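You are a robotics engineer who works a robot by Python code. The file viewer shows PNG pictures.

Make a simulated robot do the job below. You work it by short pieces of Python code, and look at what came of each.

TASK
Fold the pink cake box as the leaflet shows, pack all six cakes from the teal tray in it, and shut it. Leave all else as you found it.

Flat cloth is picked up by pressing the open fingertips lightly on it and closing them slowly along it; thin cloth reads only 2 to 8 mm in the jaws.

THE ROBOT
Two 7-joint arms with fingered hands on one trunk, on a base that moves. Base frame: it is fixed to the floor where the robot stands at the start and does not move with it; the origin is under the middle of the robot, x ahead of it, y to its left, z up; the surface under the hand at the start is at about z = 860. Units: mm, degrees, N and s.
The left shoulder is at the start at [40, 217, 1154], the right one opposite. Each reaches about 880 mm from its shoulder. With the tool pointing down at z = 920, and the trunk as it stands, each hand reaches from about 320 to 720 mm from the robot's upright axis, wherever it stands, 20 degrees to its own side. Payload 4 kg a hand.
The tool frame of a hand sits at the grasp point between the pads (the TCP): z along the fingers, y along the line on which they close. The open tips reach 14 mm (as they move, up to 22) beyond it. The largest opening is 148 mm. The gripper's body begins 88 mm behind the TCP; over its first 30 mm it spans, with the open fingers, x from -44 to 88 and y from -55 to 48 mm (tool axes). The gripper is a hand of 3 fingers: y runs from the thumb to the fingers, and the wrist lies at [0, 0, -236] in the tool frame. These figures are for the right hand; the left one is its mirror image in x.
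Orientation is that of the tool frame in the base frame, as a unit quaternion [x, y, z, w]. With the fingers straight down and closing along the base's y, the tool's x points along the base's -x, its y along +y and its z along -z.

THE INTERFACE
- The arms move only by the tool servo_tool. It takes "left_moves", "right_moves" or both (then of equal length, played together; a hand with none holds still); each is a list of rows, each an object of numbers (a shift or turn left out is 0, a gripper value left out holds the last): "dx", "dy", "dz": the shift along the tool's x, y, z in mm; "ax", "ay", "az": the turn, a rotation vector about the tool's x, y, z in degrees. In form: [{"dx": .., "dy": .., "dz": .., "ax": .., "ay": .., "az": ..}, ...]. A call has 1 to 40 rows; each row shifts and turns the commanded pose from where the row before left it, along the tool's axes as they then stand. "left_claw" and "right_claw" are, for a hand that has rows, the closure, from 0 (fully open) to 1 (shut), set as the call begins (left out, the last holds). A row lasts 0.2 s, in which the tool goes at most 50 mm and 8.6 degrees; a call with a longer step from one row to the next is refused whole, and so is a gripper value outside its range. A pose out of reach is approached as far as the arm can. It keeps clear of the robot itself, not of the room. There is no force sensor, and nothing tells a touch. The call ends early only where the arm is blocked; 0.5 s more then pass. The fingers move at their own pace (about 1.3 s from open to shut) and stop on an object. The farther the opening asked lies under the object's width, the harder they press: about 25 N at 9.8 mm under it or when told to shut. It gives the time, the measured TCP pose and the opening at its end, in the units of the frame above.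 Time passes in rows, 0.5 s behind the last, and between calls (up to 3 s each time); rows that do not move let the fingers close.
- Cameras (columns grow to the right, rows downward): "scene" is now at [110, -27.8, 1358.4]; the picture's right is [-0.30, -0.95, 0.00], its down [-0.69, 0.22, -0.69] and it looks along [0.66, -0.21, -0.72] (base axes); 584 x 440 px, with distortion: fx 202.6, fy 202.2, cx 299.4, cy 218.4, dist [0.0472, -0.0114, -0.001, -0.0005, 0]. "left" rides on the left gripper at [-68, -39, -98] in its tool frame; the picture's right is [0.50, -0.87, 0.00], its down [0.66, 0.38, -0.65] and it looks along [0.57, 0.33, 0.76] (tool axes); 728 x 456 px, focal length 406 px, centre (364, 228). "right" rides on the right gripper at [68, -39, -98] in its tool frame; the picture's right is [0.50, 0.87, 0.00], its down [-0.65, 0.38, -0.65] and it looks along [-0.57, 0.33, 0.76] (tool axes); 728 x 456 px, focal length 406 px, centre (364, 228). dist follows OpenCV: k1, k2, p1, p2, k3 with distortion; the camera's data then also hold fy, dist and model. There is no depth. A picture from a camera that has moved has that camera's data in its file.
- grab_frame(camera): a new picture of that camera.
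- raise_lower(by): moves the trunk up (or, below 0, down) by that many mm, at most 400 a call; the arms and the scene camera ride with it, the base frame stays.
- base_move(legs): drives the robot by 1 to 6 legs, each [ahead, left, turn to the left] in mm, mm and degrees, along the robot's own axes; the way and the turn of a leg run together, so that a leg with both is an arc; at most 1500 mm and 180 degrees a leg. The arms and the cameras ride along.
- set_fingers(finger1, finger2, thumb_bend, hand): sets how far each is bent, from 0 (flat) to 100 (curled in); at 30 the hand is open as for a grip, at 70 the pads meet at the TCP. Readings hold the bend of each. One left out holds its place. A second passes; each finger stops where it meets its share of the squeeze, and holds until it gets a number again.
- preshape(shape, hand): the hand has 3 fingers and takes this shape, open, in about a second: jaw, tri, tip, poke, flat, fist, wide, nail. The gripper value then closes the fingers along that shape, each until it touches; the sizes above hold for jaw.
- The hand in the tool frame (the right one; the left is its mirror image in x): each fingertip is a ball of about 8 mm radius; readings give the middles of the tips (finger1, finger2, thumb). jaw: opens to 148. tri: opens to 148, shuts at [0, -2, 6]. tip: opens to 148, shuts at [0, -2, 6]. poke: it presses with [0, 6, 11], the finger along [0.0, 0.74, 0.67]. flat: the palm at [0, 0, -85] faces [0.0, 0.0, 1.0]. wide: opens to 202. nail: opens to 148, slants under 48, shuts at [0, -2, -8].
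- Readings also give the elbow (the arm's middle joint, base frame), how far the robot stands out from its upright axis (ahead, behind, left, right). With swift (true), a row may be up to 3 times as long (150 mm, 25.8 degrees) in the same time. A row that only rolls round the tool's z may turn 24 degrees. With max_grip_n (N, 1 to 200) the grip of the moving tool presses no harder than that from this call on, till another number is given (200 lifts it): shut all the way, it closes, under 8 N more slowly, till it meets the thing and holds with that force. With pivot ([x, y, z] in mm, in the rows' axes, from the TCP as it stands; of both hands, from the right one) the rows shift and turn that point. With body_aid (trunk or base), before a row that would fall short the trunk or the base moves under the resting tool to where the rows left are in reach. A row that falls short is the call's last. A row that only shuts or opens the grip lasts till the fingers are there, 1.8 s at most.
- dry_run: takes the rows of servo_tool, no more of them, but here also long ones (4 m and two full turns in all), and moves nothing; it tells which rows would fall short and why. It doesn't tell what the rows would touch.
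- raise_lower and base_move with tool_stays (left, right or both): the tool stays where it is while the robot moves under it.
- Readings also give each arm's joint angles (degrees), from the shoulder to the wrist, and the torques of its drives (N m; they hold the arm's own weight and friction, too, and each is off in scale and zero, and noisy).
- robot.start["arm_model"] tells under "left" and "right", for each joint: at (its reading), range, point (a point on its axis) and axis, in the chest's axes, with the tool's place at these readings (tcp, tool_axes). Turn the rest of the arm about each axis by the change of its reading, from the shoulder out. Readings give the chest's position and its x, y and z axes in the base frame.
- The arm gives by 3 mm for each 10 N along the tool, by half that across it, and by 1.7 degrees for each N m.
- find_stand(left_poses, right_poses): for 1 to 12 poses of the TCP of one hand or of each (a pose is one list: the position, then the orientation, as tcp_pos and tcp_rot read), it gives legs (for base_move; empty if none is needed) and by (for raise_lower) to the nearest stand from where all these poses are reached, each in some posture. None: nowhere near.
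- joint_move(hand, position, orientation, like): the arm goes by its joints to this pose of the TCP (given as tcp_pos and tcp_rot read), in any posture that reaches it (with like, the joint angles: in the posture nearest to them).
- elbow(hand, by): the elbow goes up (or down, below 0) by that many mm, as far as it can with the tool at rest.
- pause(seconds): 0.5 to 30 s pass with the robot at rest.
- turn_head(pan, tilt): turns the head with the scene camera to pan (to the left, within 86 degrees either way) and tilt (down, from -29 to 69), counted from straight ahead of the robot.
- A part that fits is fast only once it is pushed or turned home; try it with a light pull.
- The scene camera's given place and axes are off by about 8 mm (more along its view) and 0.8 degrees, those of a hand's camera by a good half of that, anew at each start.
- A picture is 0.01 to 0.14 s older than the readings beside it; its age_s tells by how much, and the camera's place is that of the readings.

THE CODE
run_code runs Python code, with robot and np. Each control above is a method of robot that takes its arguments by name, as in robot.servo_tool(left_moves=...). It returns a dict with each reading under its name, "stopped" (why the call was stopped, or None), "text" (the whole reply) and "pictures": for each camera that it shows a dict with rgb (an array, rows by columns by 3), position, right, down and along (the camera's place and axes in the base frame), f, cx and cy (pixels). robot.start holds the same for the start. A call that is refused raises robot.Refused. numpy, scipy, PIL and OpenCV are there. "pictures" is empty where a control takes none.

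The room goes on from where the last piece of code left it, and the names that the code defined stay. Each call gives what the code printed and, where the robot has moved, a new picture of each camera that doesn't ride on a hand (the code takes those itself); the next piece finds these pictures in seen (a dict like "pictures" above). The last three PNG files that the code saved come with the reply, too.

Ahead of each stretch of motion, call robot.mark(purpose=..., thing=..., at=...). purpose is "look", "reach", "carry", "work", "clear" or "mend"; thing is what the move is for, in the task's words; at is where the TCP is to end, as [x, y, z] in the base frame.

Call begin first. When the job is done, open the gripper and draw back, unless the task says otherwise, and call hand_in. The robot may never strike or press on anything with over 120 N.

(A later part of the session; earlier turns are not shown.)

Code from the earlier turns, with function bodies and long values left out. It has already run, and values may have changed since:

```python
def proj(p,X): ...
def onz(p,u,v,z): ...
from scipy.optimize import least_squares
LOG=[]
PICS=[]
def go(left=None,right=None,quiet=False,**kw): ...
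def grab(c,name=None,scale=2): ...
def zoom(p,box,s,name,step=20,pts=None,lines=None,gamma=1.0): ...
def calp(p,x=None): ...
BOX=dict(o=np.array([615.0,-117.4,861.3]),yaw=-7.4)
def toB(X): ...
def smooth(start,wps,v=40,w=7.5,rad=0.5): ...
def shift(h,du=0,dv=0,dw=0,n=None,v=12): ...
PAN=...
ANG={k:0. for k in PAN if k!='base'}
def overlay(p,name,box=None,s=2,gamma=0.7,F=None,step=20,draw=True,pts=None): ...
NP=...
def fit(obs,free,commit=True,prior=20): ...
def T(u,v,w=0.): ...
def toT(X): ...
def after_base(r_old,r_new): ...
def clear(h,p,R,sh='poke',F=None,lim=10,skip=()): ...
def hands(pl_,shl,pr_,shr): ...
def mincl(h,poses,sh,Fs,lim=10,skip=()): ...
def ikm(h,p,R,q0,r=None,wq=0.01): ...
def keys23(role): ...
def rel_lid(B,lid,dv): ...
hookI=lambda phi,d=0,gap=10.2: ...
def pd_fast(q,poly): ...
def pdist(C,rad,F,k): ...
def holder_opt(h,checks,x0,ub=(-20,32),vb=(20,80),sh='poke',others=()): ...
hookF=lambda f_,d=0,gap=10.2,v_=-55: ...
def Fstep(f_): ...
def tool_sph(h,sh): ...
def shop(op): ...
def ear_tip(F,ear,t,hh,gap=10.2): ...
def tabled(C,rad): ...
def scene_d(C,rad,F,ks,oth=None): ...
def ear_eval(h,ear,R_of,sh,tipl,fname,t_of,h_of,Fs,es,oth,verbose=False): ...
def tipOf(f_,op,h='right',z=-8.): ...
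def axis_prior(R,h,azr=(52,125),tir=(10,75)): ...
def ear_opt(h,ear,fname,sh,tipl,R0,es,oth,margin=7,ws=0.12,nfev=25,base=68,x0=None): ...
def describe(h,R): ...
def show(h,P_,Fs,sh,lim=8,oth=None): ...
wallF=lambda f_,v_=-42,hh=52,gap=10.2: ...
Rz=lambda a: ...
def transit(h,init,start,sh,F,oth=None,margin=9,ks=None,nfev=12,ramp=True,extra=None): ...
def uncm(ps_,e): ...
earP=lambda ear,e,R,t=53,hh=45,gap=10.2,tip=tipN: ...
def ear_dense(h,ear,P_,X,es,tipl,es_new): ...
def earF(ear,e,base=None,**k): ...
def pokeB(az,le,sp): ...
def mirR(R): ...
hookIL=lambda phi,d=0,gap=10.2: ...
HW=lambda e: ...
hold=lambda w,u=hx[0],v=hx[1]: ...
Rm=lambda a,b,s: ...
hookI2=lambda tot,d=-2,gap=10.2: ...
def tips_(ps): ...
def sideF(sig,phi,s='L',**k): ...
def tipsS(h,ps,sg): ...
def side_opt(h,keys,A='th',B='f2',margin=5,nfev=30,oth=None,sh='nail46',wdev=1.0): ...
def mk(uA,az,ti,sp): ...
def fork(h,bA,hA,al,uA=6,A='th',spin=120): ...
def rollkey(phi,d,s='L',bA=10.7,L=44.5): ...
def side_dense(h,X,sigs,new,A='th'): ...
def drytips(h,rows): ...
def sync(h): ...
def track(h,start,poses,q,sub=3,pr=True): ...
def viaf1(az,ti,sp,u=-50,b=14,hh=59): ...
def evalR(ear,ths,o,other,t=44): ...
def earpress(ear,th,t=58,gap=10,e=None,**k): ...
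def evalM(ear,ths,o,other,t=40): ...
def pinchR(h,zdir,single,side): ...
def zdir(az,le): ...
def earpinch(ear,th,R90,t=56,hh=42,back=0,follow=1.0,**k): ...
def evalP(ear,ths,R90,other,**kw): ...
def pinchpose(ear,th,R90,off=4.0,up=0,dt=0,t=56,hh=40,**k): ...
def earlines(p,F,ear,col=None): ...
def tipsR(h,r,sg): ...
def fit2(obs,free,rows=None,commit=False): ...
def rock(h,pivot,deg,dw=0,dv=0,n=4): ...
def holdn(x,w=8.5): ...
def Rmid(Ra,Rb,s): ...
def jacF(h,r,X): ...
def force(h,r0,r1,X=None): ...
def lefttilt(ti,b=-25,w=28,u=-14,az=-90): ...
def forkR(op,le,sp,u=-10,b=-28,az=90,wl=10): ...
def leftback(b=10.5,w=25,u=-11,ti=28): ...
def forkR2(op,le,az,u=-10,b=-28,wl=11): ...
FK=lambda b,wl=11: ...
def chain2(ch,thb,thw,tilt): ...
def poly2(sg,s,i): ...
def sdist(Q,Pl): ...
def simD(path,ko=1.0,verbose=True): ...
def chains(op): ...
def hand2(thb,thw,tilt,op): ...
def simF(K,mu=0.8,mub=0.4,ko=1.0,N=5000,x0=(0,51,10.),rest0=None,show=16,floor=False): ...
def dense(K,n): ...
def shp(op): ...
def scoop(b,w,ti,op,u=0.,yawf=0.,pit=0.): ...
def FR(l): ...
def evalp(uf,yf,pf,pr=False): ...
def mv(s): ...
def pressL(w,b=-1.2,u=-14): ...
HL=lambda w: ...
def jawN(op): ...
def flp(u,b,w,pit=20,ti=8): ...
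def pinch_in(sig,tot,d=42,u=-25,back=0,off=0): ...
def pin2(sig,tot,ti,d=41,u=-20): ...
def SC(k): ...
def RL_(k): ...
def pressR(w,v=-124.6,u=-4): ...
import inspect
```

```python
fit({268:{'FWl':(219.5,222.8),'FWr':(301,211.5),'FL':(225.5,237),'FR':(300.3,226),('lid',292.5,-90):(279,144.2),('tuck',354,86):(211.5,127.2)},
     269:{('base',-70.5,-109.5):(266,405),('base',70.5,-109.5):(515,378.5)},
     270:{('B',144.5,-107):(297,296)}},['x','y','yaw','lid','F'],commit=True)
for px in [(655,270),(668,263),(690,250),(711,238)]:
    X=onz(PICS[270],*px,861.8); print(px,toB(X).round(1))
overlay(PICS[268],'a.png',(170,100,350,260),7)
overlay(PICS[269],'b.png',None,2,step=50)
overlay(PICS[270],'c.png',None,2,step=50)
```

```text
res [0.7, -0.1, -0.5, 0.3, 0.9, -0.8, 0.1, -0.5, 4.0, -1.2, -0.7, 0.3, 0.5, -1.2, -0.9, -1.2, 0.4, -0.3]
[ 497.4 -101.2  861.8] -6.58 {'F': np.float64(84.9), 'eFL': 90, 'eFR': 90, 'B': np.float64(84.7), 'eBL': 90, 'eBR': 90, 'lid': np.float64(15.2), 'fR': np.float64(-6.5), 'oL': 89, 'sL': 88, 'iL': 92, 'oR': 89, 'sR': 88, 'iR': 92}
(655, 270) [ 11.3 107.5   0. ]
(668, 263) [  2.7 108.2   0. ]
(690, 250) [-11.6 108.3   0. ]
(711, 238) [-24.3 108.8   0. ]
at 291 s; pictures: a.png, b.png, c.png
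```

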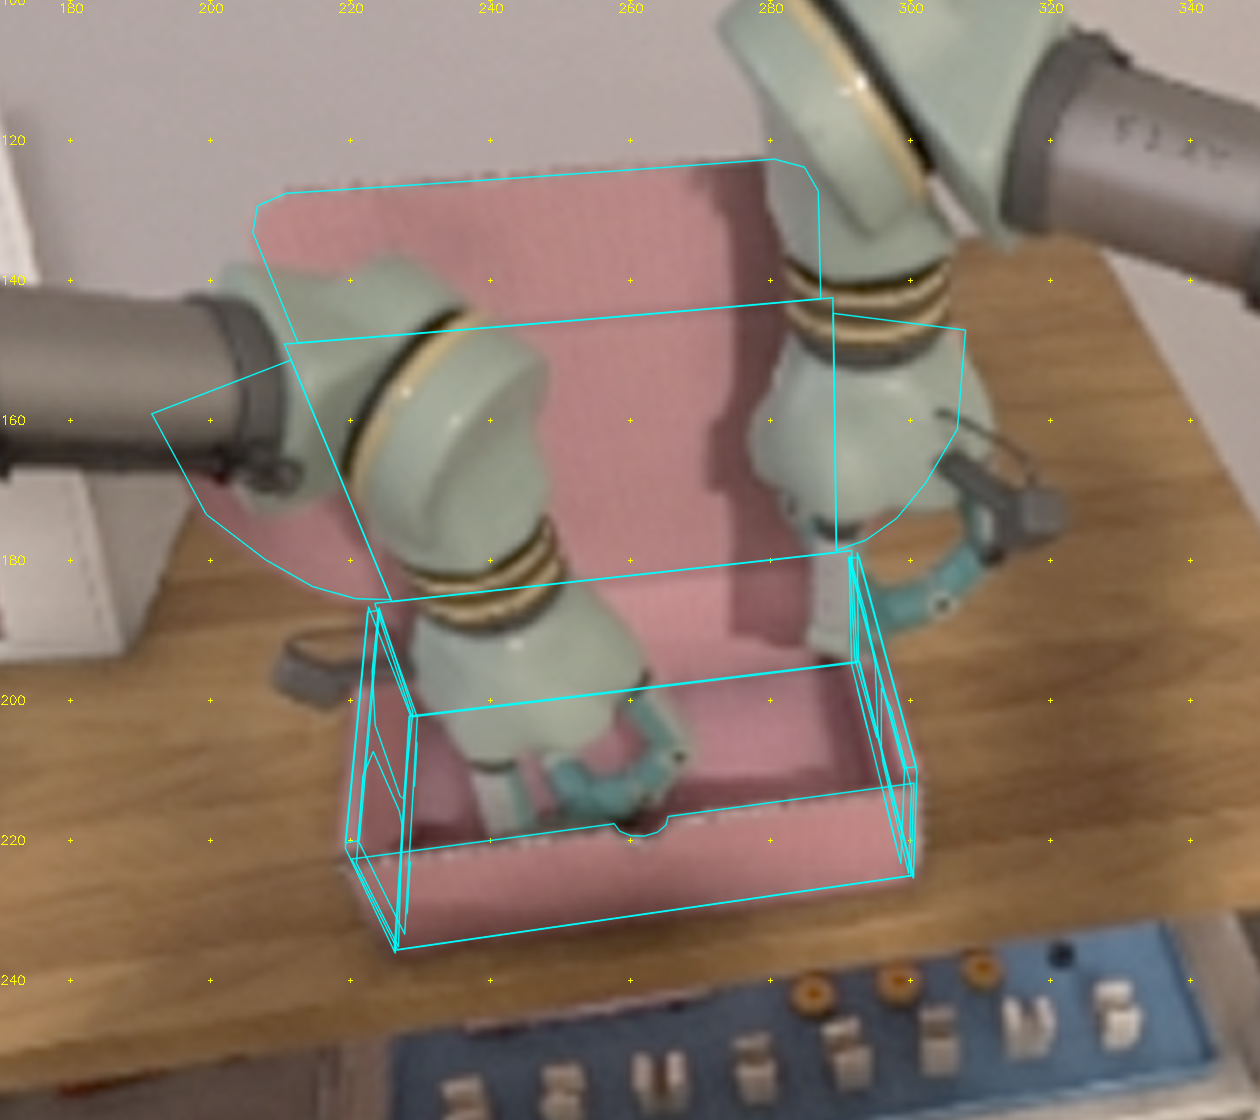

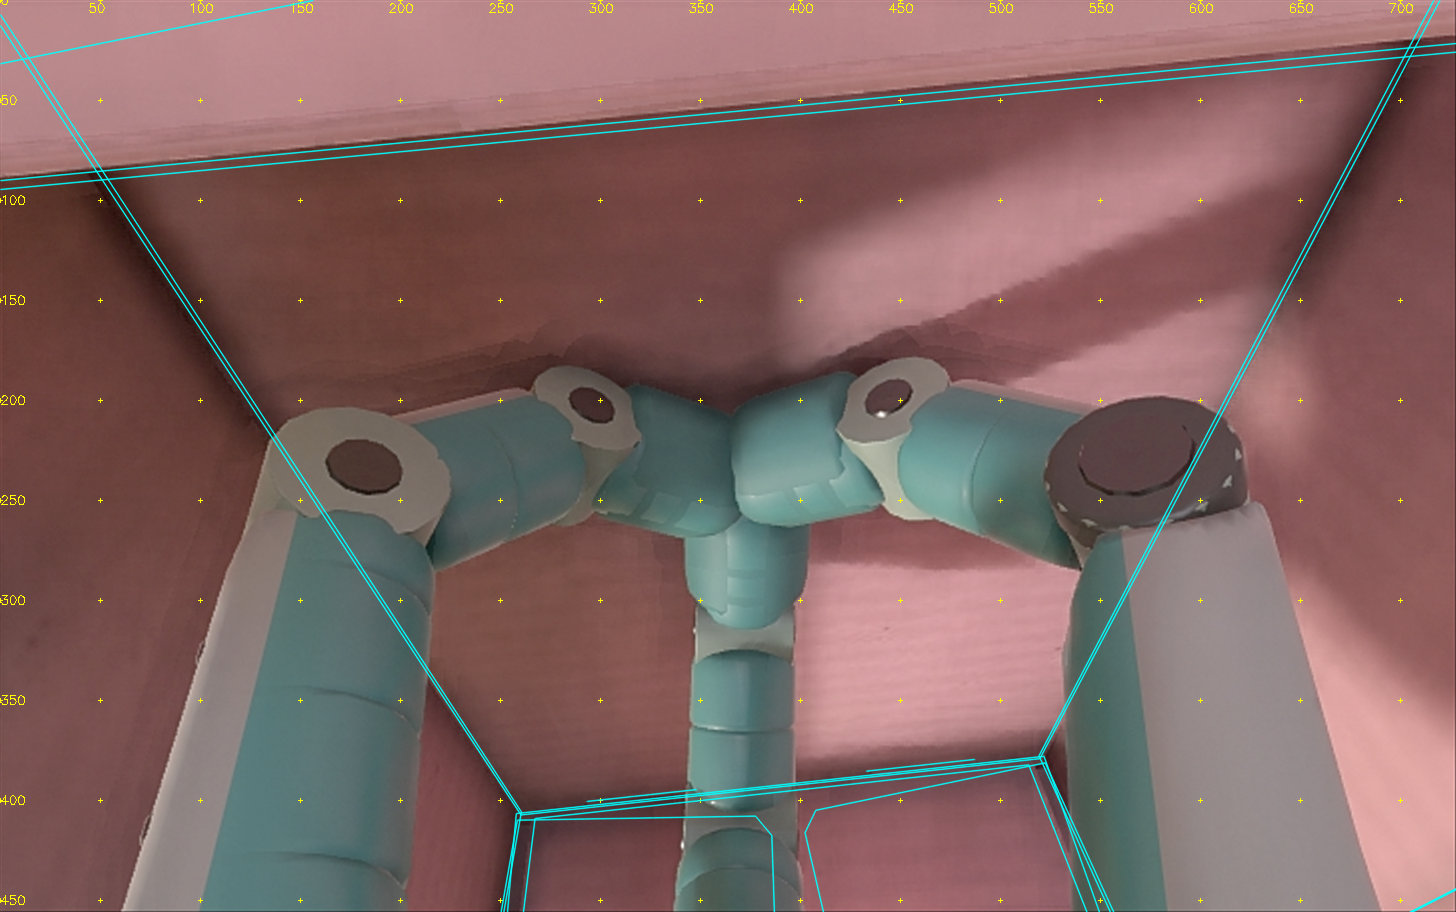

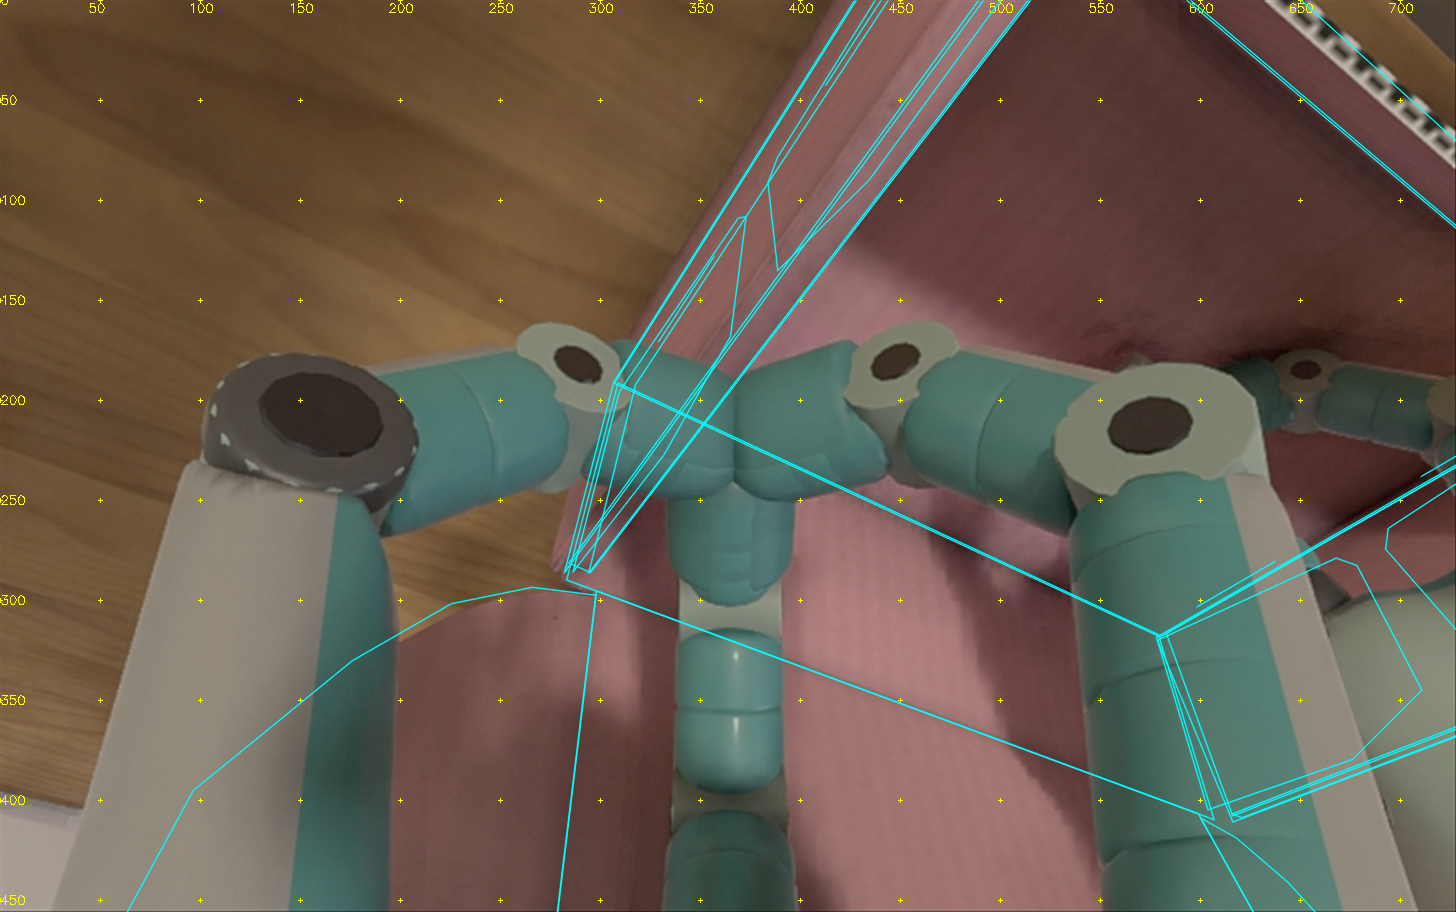

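```python
for i in [4,5,8,147,159,224,227,268]:
    p=PICS[i]; pc=calp(p); uv,z=proj(pc,np.array([T(-90,510,10)])); print(i,p['cam'],toT(np.array(p['position'])).round(),uv.round(),z.round())
zoom(PICS[4],(0,0,728,456),2,'a.png',step=50,gamma=0.8)
zoom(PICS[5],(0,0,728,456),2,'b.png',step=50,gamma=0.8)
uv=proj(calp(PICS[147]),np.array([T(-90,510,10)]))[0][0].astype(int)
zoom(PICS[147],(uv[0]-75,uv[1]-50,uv[0]+75,uv[1]+50),10,'c.png',step=10,gamma=0.8)
```

```text
4 left [-193.  433.  243.] [[ 563. -251.]] [166.]
5 left [-251.  437.  224.] [[519.  -4.]] [233.]
8 scene [-515.   38.  494.] [[137. 228.]] [637.]
147 scene [-610.  -31.  491.] [[ 94. 224.]] [645.]
159 scene [-606.  -33.  489.] [[ 93. 224.]] [641.]
224 scene [-606.  -33.  492.] [[ 94. 225.]] [643.]
227 scene [-605.  -33.  492.] [[ 93. 225.]] [643.]
268 scene [-607.  -33.  491.] [[ 93. 224.]] [643.]
at 291 s; pictures: a.png, b.png, c.png
```

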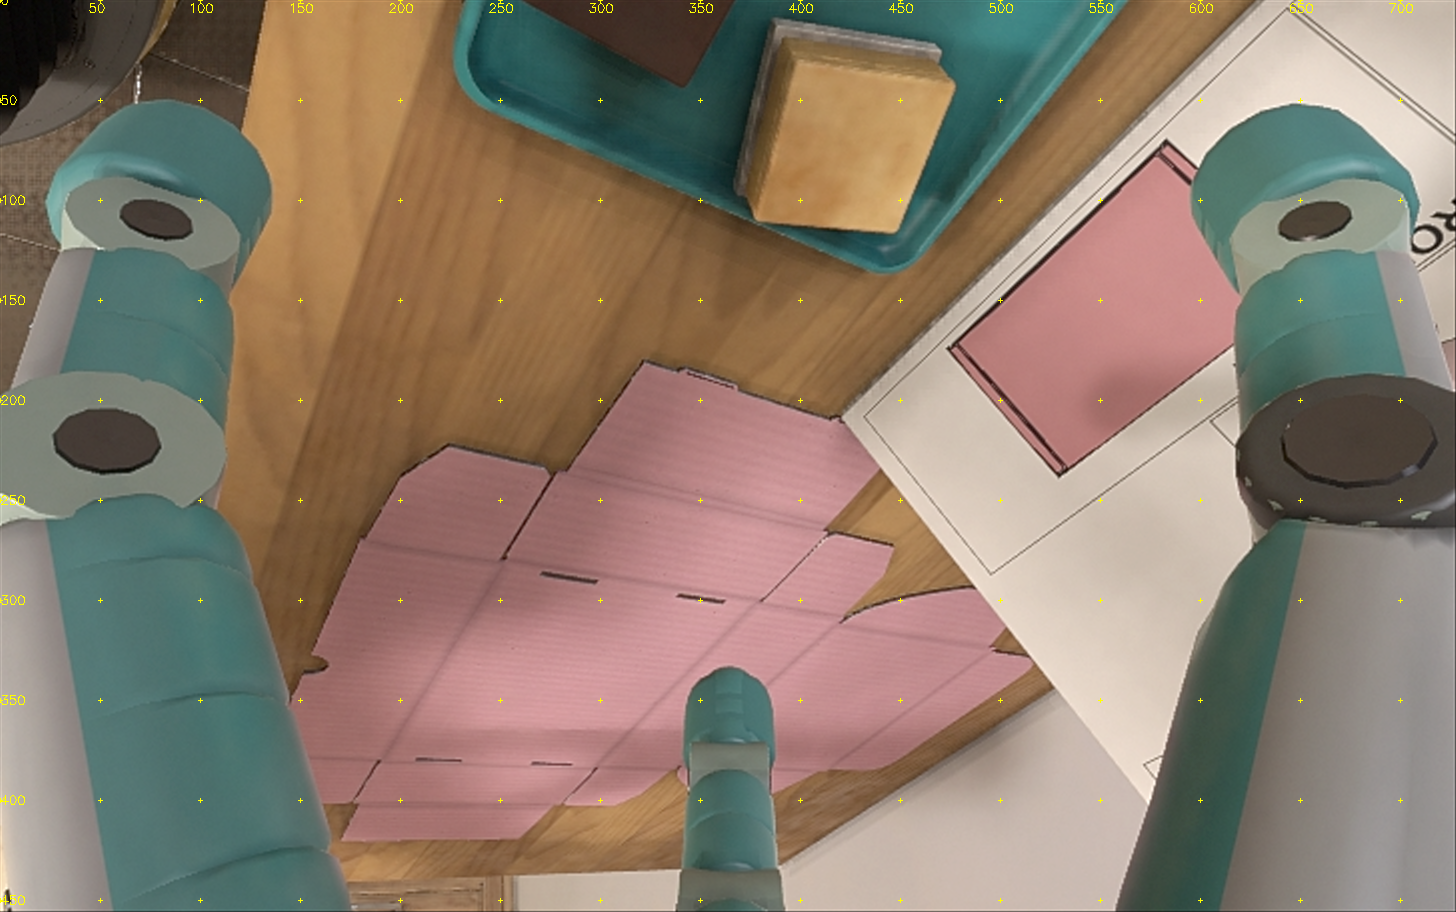

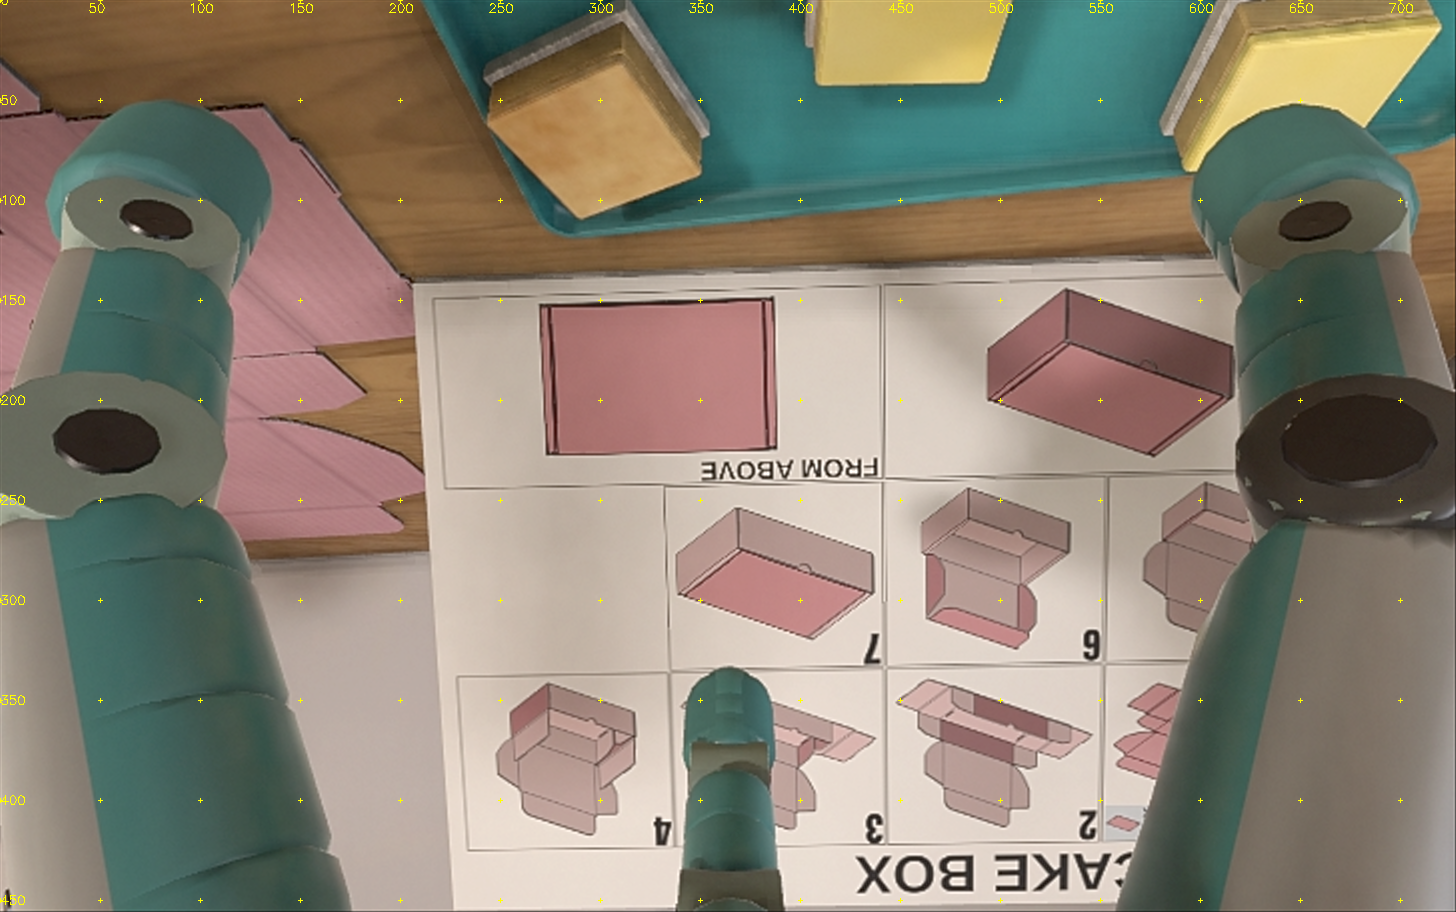

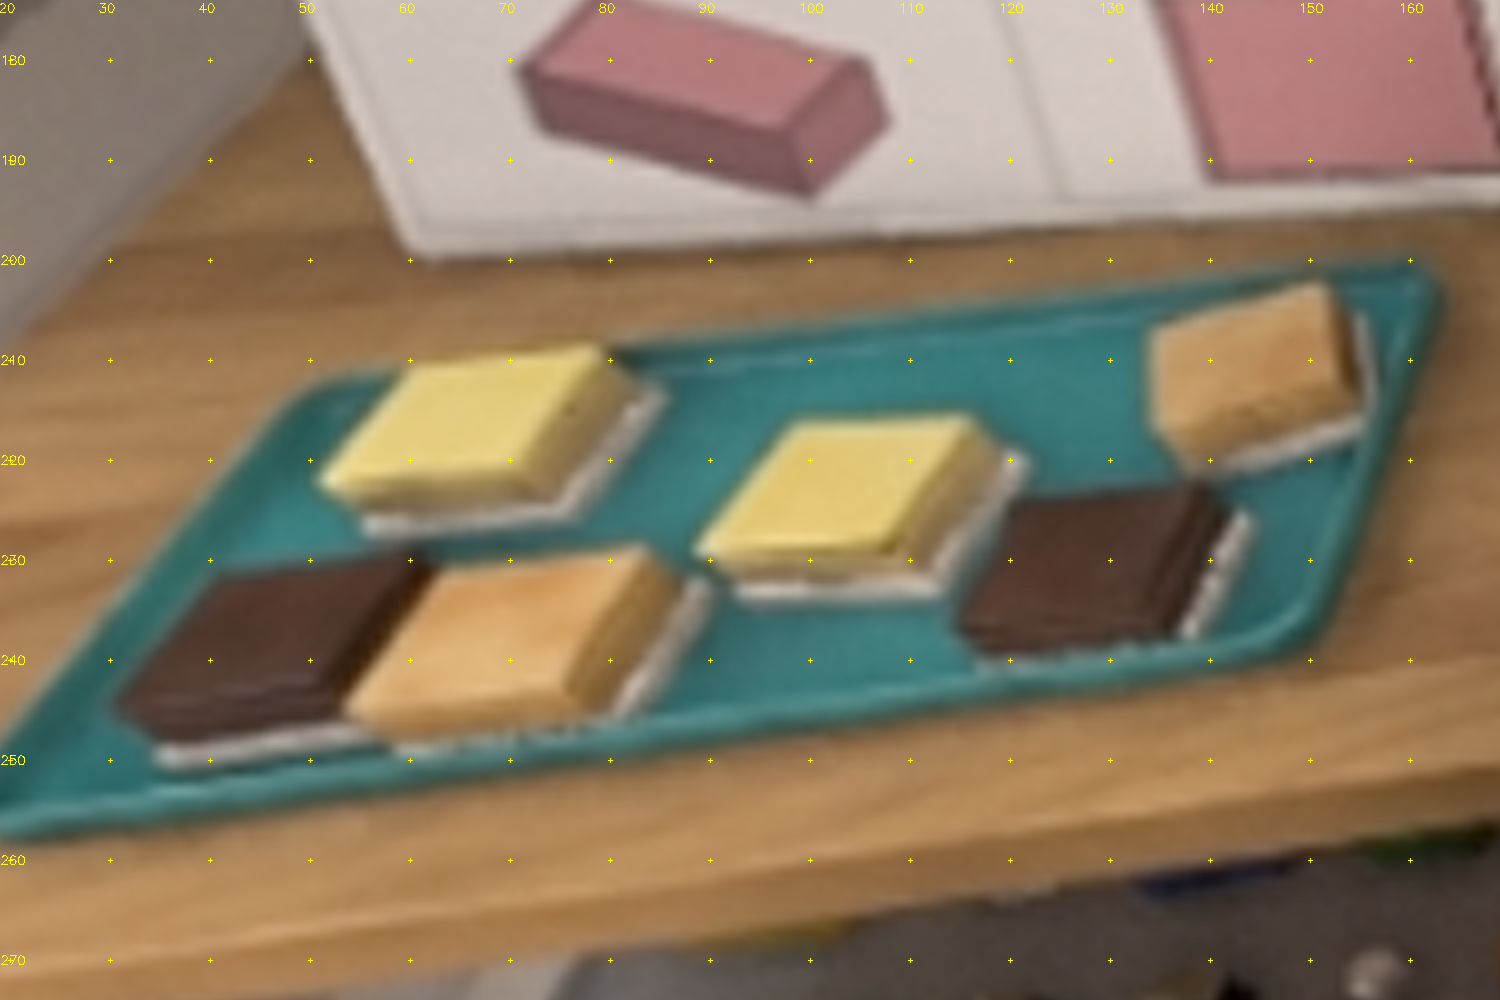

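```python
zoom(PICS[4],(340,0,500,140),8,'a.png',step=10,gamma=0.8)
zoom(PICS[5],(225,0,385,130),8,'b.png',step=10,gamma=0.8)
uv=proj(calp(PICS[8]),np.array([T(-90,510,10)]))[0][0].astype(int)
zoom(PICS[8],(uv[0]-80,uv[1]-50,uv[0]+75,uv[1]+50),10,'c.png',step=10,gamma=0.8)
for p in PICS:
    if p['cam']=='left':
        uv,z=proj(calp(p),np.array([T(-90,v,20) for v in (380,510,640)]))
        ok=(z>0)&(uv[:,0]>0)&(uv[:,0]<728)&(uv[:,1]>0)&(uv[:,1]<456)
        if ok.any(): print(p['id'],ok,z.round())
```

```text
1 [ True False False] [247. 279. 311.]
4 [ True False False] [234. 160.  85.]
5 [ True  True False] [241. 229. 216.]
at 291 s; pictures: a.png, b.png, c.png
```

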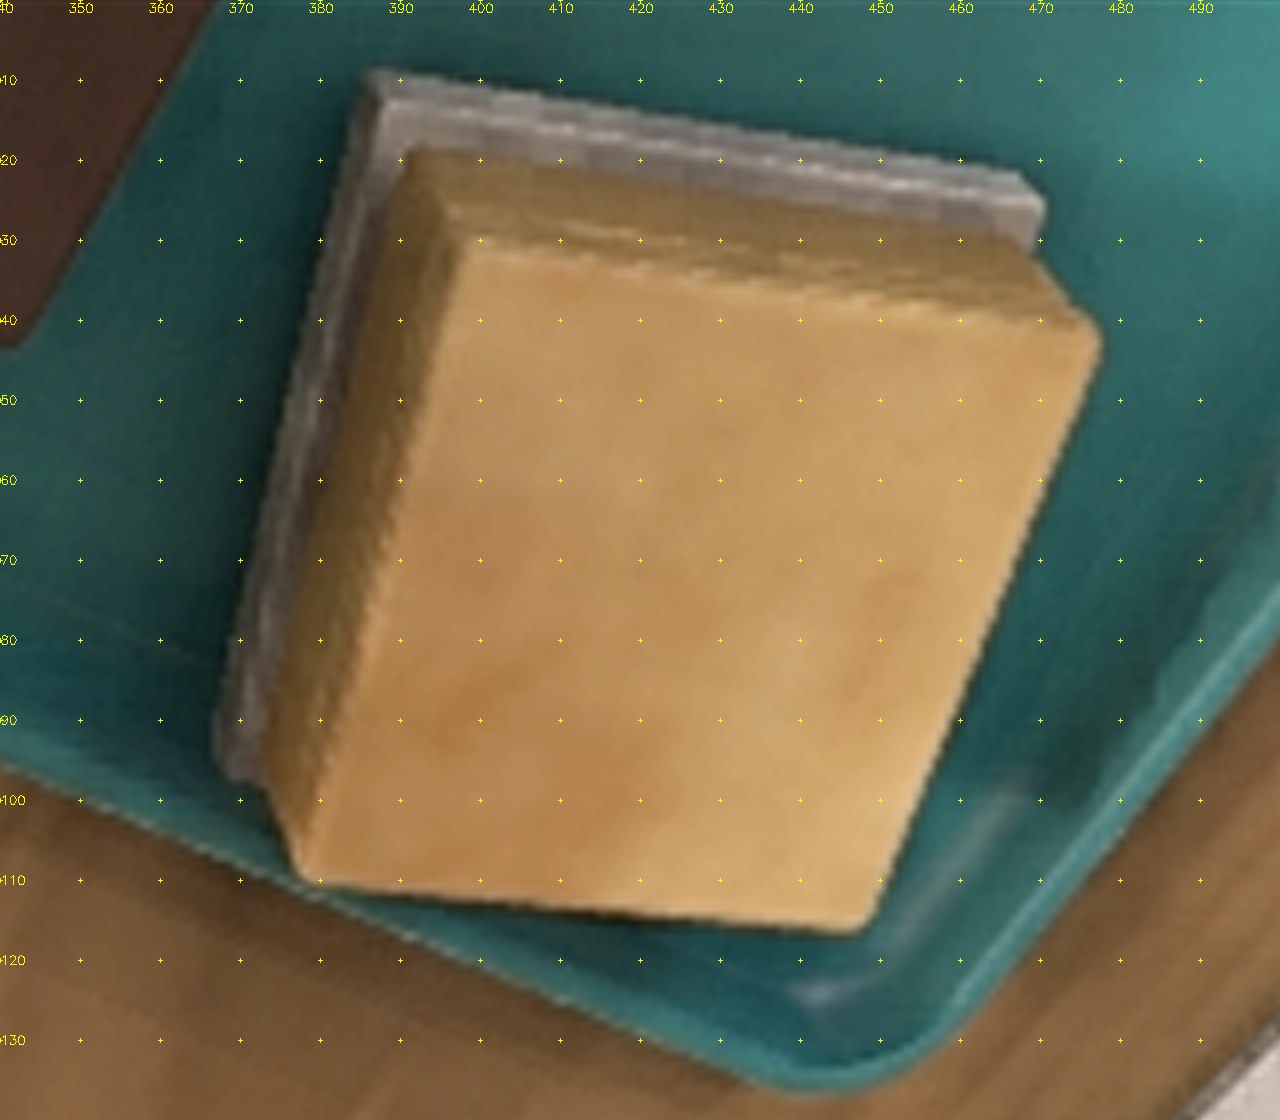

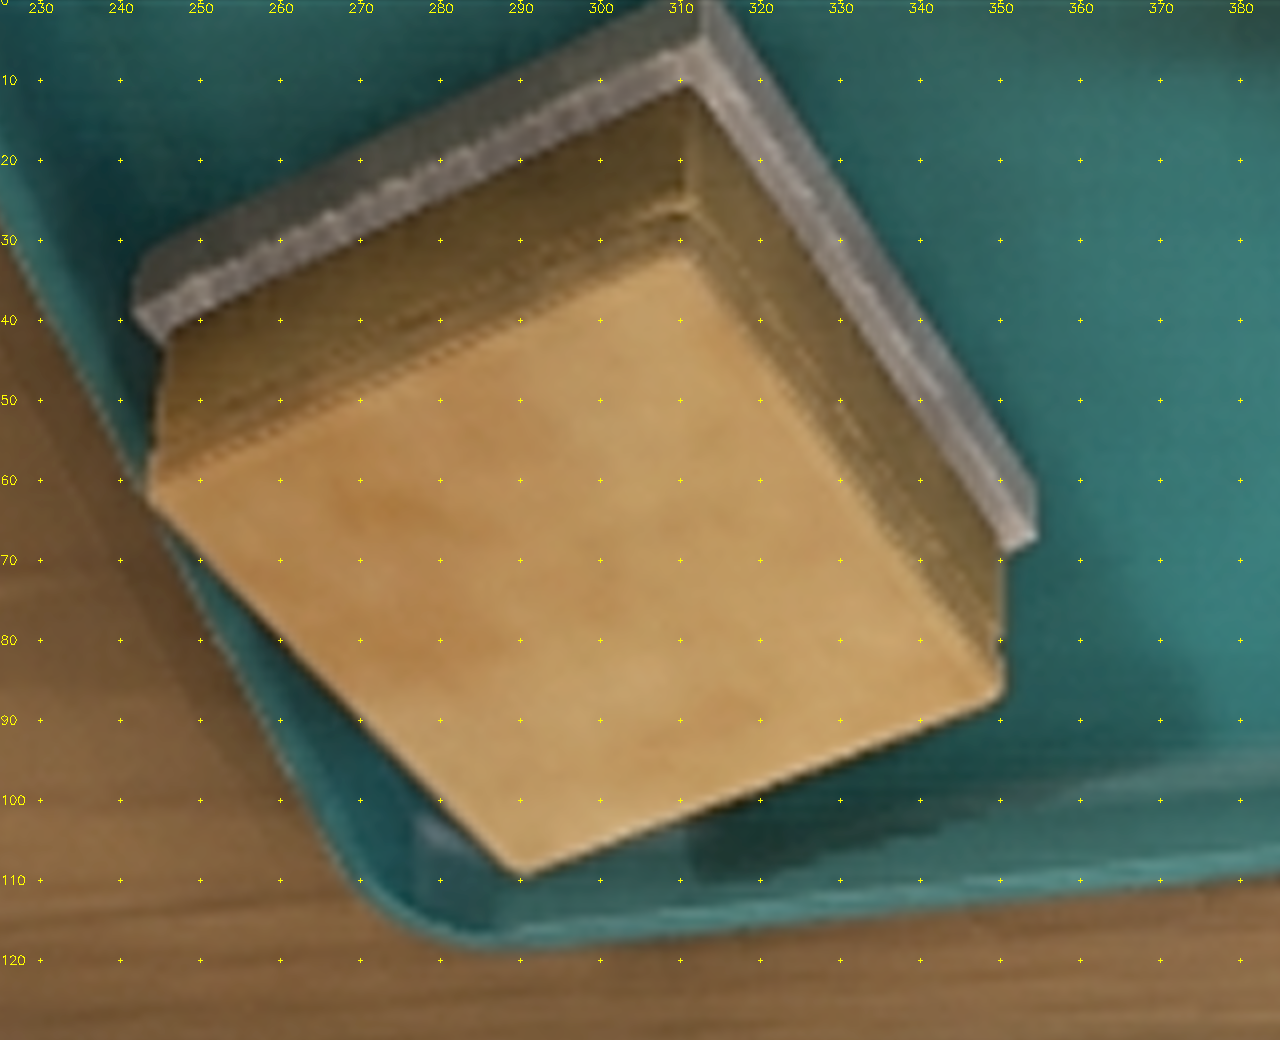

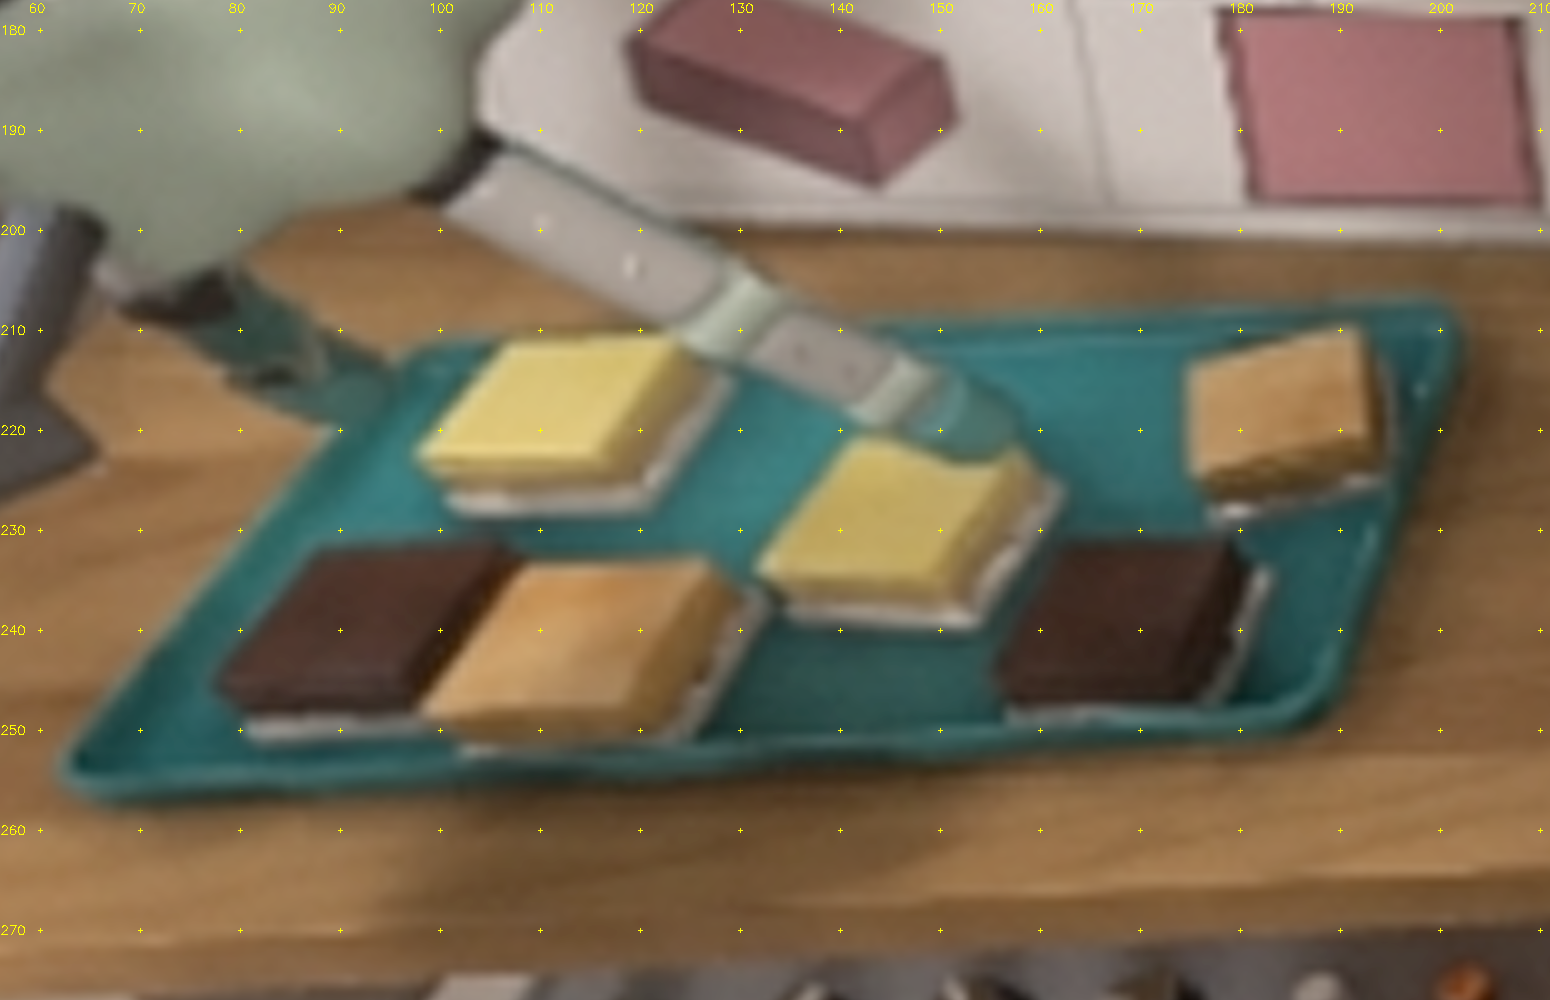

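```python
def tri(obs):
    def f(X): return np.concatenate([(proj(calp(PICS[i]),X[None])[0][0]-np.array(px))*(1 if PICS[i]['cam']=='scene' else 0.6) for i,px in obs.items()])
    s=least_squares(f,T(-90,400,20)); return toT(s.x).round(1),s.fun.round(1)
# top corners FL, BL, BR, FR
pts={'FL':{4:(398,30),5:(310.5,31),8:(175,224.5),147:(134,216)},'BL':{4:(478.5,41),5:(351,87),8:(174.5,214),147:(133.8,207.5)},
     'BR':{4:(448,117),5:(290,110),8:(191.5,209.3),147:(151.3,202)},'FR':{4:(378,110.5),5:(243,62),8:(192.7,219.5),147:(152.5,211)}}
Q={}
for k,o in pts.items():
    print(k,tri(o),tri({i:o[i] for i in (4,5)})); Q[k]=tri(o)[0]
print([np.linalg.norm(Q[a]-Q[b]).round(1) for a,b in (('FL','BL'),('BL','BR'),('BR','FR'),('FR','FL'))])
print('case top FL',tri({4:(388,13),5:(312.5,5)}),'BL',tri({4:(471,25),5:(355,67)}),'FR',tri({4:(368,97),5:(241.5,39)}))
print('case bottom BL',tri({4:(467.5,21.5),5:(354.5,61)}),'FR',tri({4:(366,90),5:(243,31.5)}))
```

```text
FL (array([-95.8, 389.9,  27.6]), array([ 0.2,  0. , -0.2, -0. , -0.3, -0.3,  0.1,  0.6])) (array([-96.2, 390. ,  28.2]), array([ 0.1, -0.1, -0.1,  0. ]))
BL (array([-49.1, 406.6,  27.1]), array([ 0. , -0.1, -0.1, -0.3,  0.2, -0.6, -0.1, -0.6])) (array([-49.8, 406.8,  28.2]), array([ 0. , -0.1, -0.1,  0. ]))
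BR (array([-32.8, 359.7,  27.9]), array([ 0.2, -0.2, -0.4, -0.2,  0. , -0.2, -0.1, -0.3])) (array([-34. , 360.2,  29.4]), array([ 0.2, -0.2, -0.3,  0.1]))
FR (array([-78.7, 343.2,  27.4]), array([ 0.1,  0.1, -0. , -0.1, -0.2,  0.1,  0.1, -0. ])) (array([-79.4, 343.6,  28.2]), array([-0.,  0.,  0., -0.]))
[np.float64(49.6), np.float64(49.7), np.float64(48.8), np.float64(49.7)]
case top FL (array([-98.2, 391. ,   9.3]), array([ 0. , -0.1, -0.1,  0. ])) BL (array([-48.2, 409.2,   9.1]), array([ 0.1, -0.1, -0.2,  0. ])) FR (array([-81.5, 341.6,  10.7]), array([-0.1,  0.1,  0.1, -0. ]))
case bottom BL (array([-48.2, 409. ,   3.4]), array([ 0.1, -0.1, -0.1,  0. ])) FR (array([-83.2, 343.1,   6. ]), array([-0.3,  0.4,  0.5, -0.1]))
at 291 s; pictures: none, as the robot has not moved
```

```python
seenb=set()
for r in LOG+[p['r'] for p in PICS if p.get('r')]:
    for h in ('left','right'):
        if h+'_bend' in r:
            for k,(b,t) in enumerate(zip(r[h+'_bend'],r[h+'_fingertips'])):
                key=(r[h+'_shape'],k==2,round(b/3)*3)
                if key not in seenb: seenb.add(key); 
                else: continue
                LOGF=globals().setdefault('LOGF',[]); LOGF.append((r[h+'_shape'],'th' if k==2 else 'f',b,round(float(np.hypot(t[0],t[1])),1),t[2]))
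for x in sorted(set(LOGF)): print(x)
sc={'Y1':{8:[(97.5,222.5),(106.5,211.5),None,(115,223.5)],147:[(51,222),(60.3,211),(79.2,208.5),(70.8,221.7)]},
    'Y2':{8:[(131.7,233.5),(140.7,221),(157.7,222.3),(149.7,235)],147:[(88.5,229),(98.5,216.3),(116,215.5),(108,228.7)]},
    'C1':{8:[(77.5,245),(87.5,232),(105.5,230.8),(95.5,245)],147:[(30,244.3),(41,231.5),(60,228.5),(50,242)]},
    'O1':{8:[(98,248.3),(108.3,233.7),(126.5,232.7),(118,247.7)],147:[(53,245.3),(63.5,231),(83.3,228.5),(74.5,243.3)]},
    'C2':{8:[(155.5,244),(162,231),(179,230.3),(173.5,243.7)],147:[(114.5,236),(121,223),(139,221.8),(134,235)]},
    'O2':{8:[(175,224.5),(174.5,214),(191.5,209.3),(192.7,219.5)],147:[(134,216),(133.8,207.5),(151.3,202),(152.5,211)]}}
def corners(c,w=27.5,a=24.8):
    cs,sn=np.cos(np.radians(c[2])),np.sin(np.radians(c[2]))
    return np.array([T(c[0]+cs*x-sn*y,c[1]+sn*x+cs*y,w) for x,y in ((-a,a),(a,a),(a,-a),(-a,-a))])
CK={}
for k,o in sc.items():
    def f(c): return np.concatenate([np.concatenate([proj(calp(PICS[i]),corners(c))[0][j]-px for j,px in enumerate(pp) if px]) for i,pp in o.items()])
    s=least_squares(f,[-90,500,0],loss='soft_l1'); CK[k]=s.x; print(k,s.x.round(1),np.abs(s.fun).max().round(1))
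print('rim',tri({4:(444,134),5:(276,116)}))
for i,pxs in {8:[(63,255),(120,253.3),(183,249),(201,208),(100,212)],4:[(230,30),(245,50),(340,94),(432,133),(500,70)],5:[(225,20),(262,105),(300,117),(385,107)]}.items():
    print(i,[toT(onz(PICS[i],*px,861.8+14)).round()[:2].tolist() for px in pxs])
```

```text
('fingers', 'f', 50.0, 44.5, 10.1)
('fingers', 'f', 54.0, 32.2, 16.1)
('fingers', 'f', 56.0, 26.5, 15.7)
('fingers', 'f', 61.0, 28.0, -1.5)
('fingers', 'f', 62.0, 28.4, -1.3)
('fingers', 'f', 78.0, 7.0, -17.0)
('fingers', 'th', 58.0, 13.4, -14.9)
('fingers', 'th', 59.0, 12.7, -13.6)
('fingers', 'th', 94.0, 11.0, -15.5)
('fingers', 'th', 95.0, 11.0, -15.5)
('jaw', 'f', 30.0, 81.8, 5.9)
('jaw', 'f', 58.0, 30.5, 6.1)
('jaw', 'f', 59.0, 28.2, 6.0)
('jaw', 'th', 30.0, 81.5, 6.1)
('jaw', 'th', 58.0, 30.1, 5.5)
('jaw', 'th', 59.0, 29.3, 6.2)
('nail', 'f', 31.0, 80.1, 7.0)
('nail', 'f', 45.0, 53.2, 6.3)
('nail', 'f', 52.0, 41.6, 3.7)
('nail', 'f', 53.0, 42.4, 3.0)
('nail', 'f', 57.0, 35.3, -3.0)
('nail', 'f', 59.0, 33.0, -6.3)
('nail', 'f', 64.0, 26.4, -7.8)
('nail', 'f', 65.0, 25.9, -9.1)
('nail', 'f', 70.0, 19.3, -9.5)
('nail', 'f', 71.0, 18.0, -10.1)
('nail', 'f', 76.0, 5.2, -8.8)
('nail', 'f', 77.0, 5.3, -10.8)
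('nail', 'th', 31.0, 80.0, 7.1)
('nail', 'th', 45.0, 53.2, 6.5)
('nail', 'th', 49.0, 46.5, 5.2)
('nail', 'th', 51.0, 29.9, -9.1)
('nail', 'th', 53.0, 26.5, -7.9)
('nail', 'th', 56.0, 18.1, -10.6)
('nail', 'th', 59.0, 13.7, -10.8)
('nail', 'th', 63.0, 7.6, -8.6)
('nail', 'th', 85.0, 6.0, -10.5)
('nail', 'th', 86.0, 6.1, -10.4)
('poke', 'f', 78.0, 18.7, -31.5)
('poke', 'th', 30.0, 7.9, 9.7)
('poke', 'th', 88.0, 1.1, 4.7)
('poke', 'th', 90.0, 0.8, 6.3)
('poke', 'th', 92.0, 1.6, 6.2)
Y1 [-5.690e+01  5.899e+02  5.000e-01] 1.2
Y2 [-105.4  470.    -4.5] 0.7
C1 [-136.5  597.8    0.6] 1.6
O1 [-148.5  535.7    1. ] 0.9
C2 [-144.1  392.     0.4] 1.0
O2 [-64.8 374.5  20.4] 0.8
rim (array([-24.9, 346.9,  25.8]), array([ 0.1, -0.1, -0.1,  0. ]))
8 [[-190.0, 644.0], [-193.0, 503.0], [-187.0, 344.0], [-28.0, 339.0], [-34.0, 643.0]]
4 [[-169.0, 341.0], [-159.0, 334.0], [-98.0, 333.0], [-23.0, 334.0], [-11.0, 392.0]]
5 [[-92.0, 338.0], [-18.0, 334.0], [-1.0, 359.0], [-4.0, 427.0]]
at 291 s; pictures: none, as the robot has not moved
```

```python
np.set_printoptions(suppress=True)
zoom(PICS[4],(215,0,565,150),5,'a.png',step=20,gamma=0.7)
zoom(PICS[5],(200,0,728,140),3.5,'b.png',step=20,gamma=0.7)
zoom(PICS[1],(0,0,728,456),2,'c.png',step=50,gamma=0.7)
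```

```text
at 291 s; pictures: a.png, b.png, c.png
```

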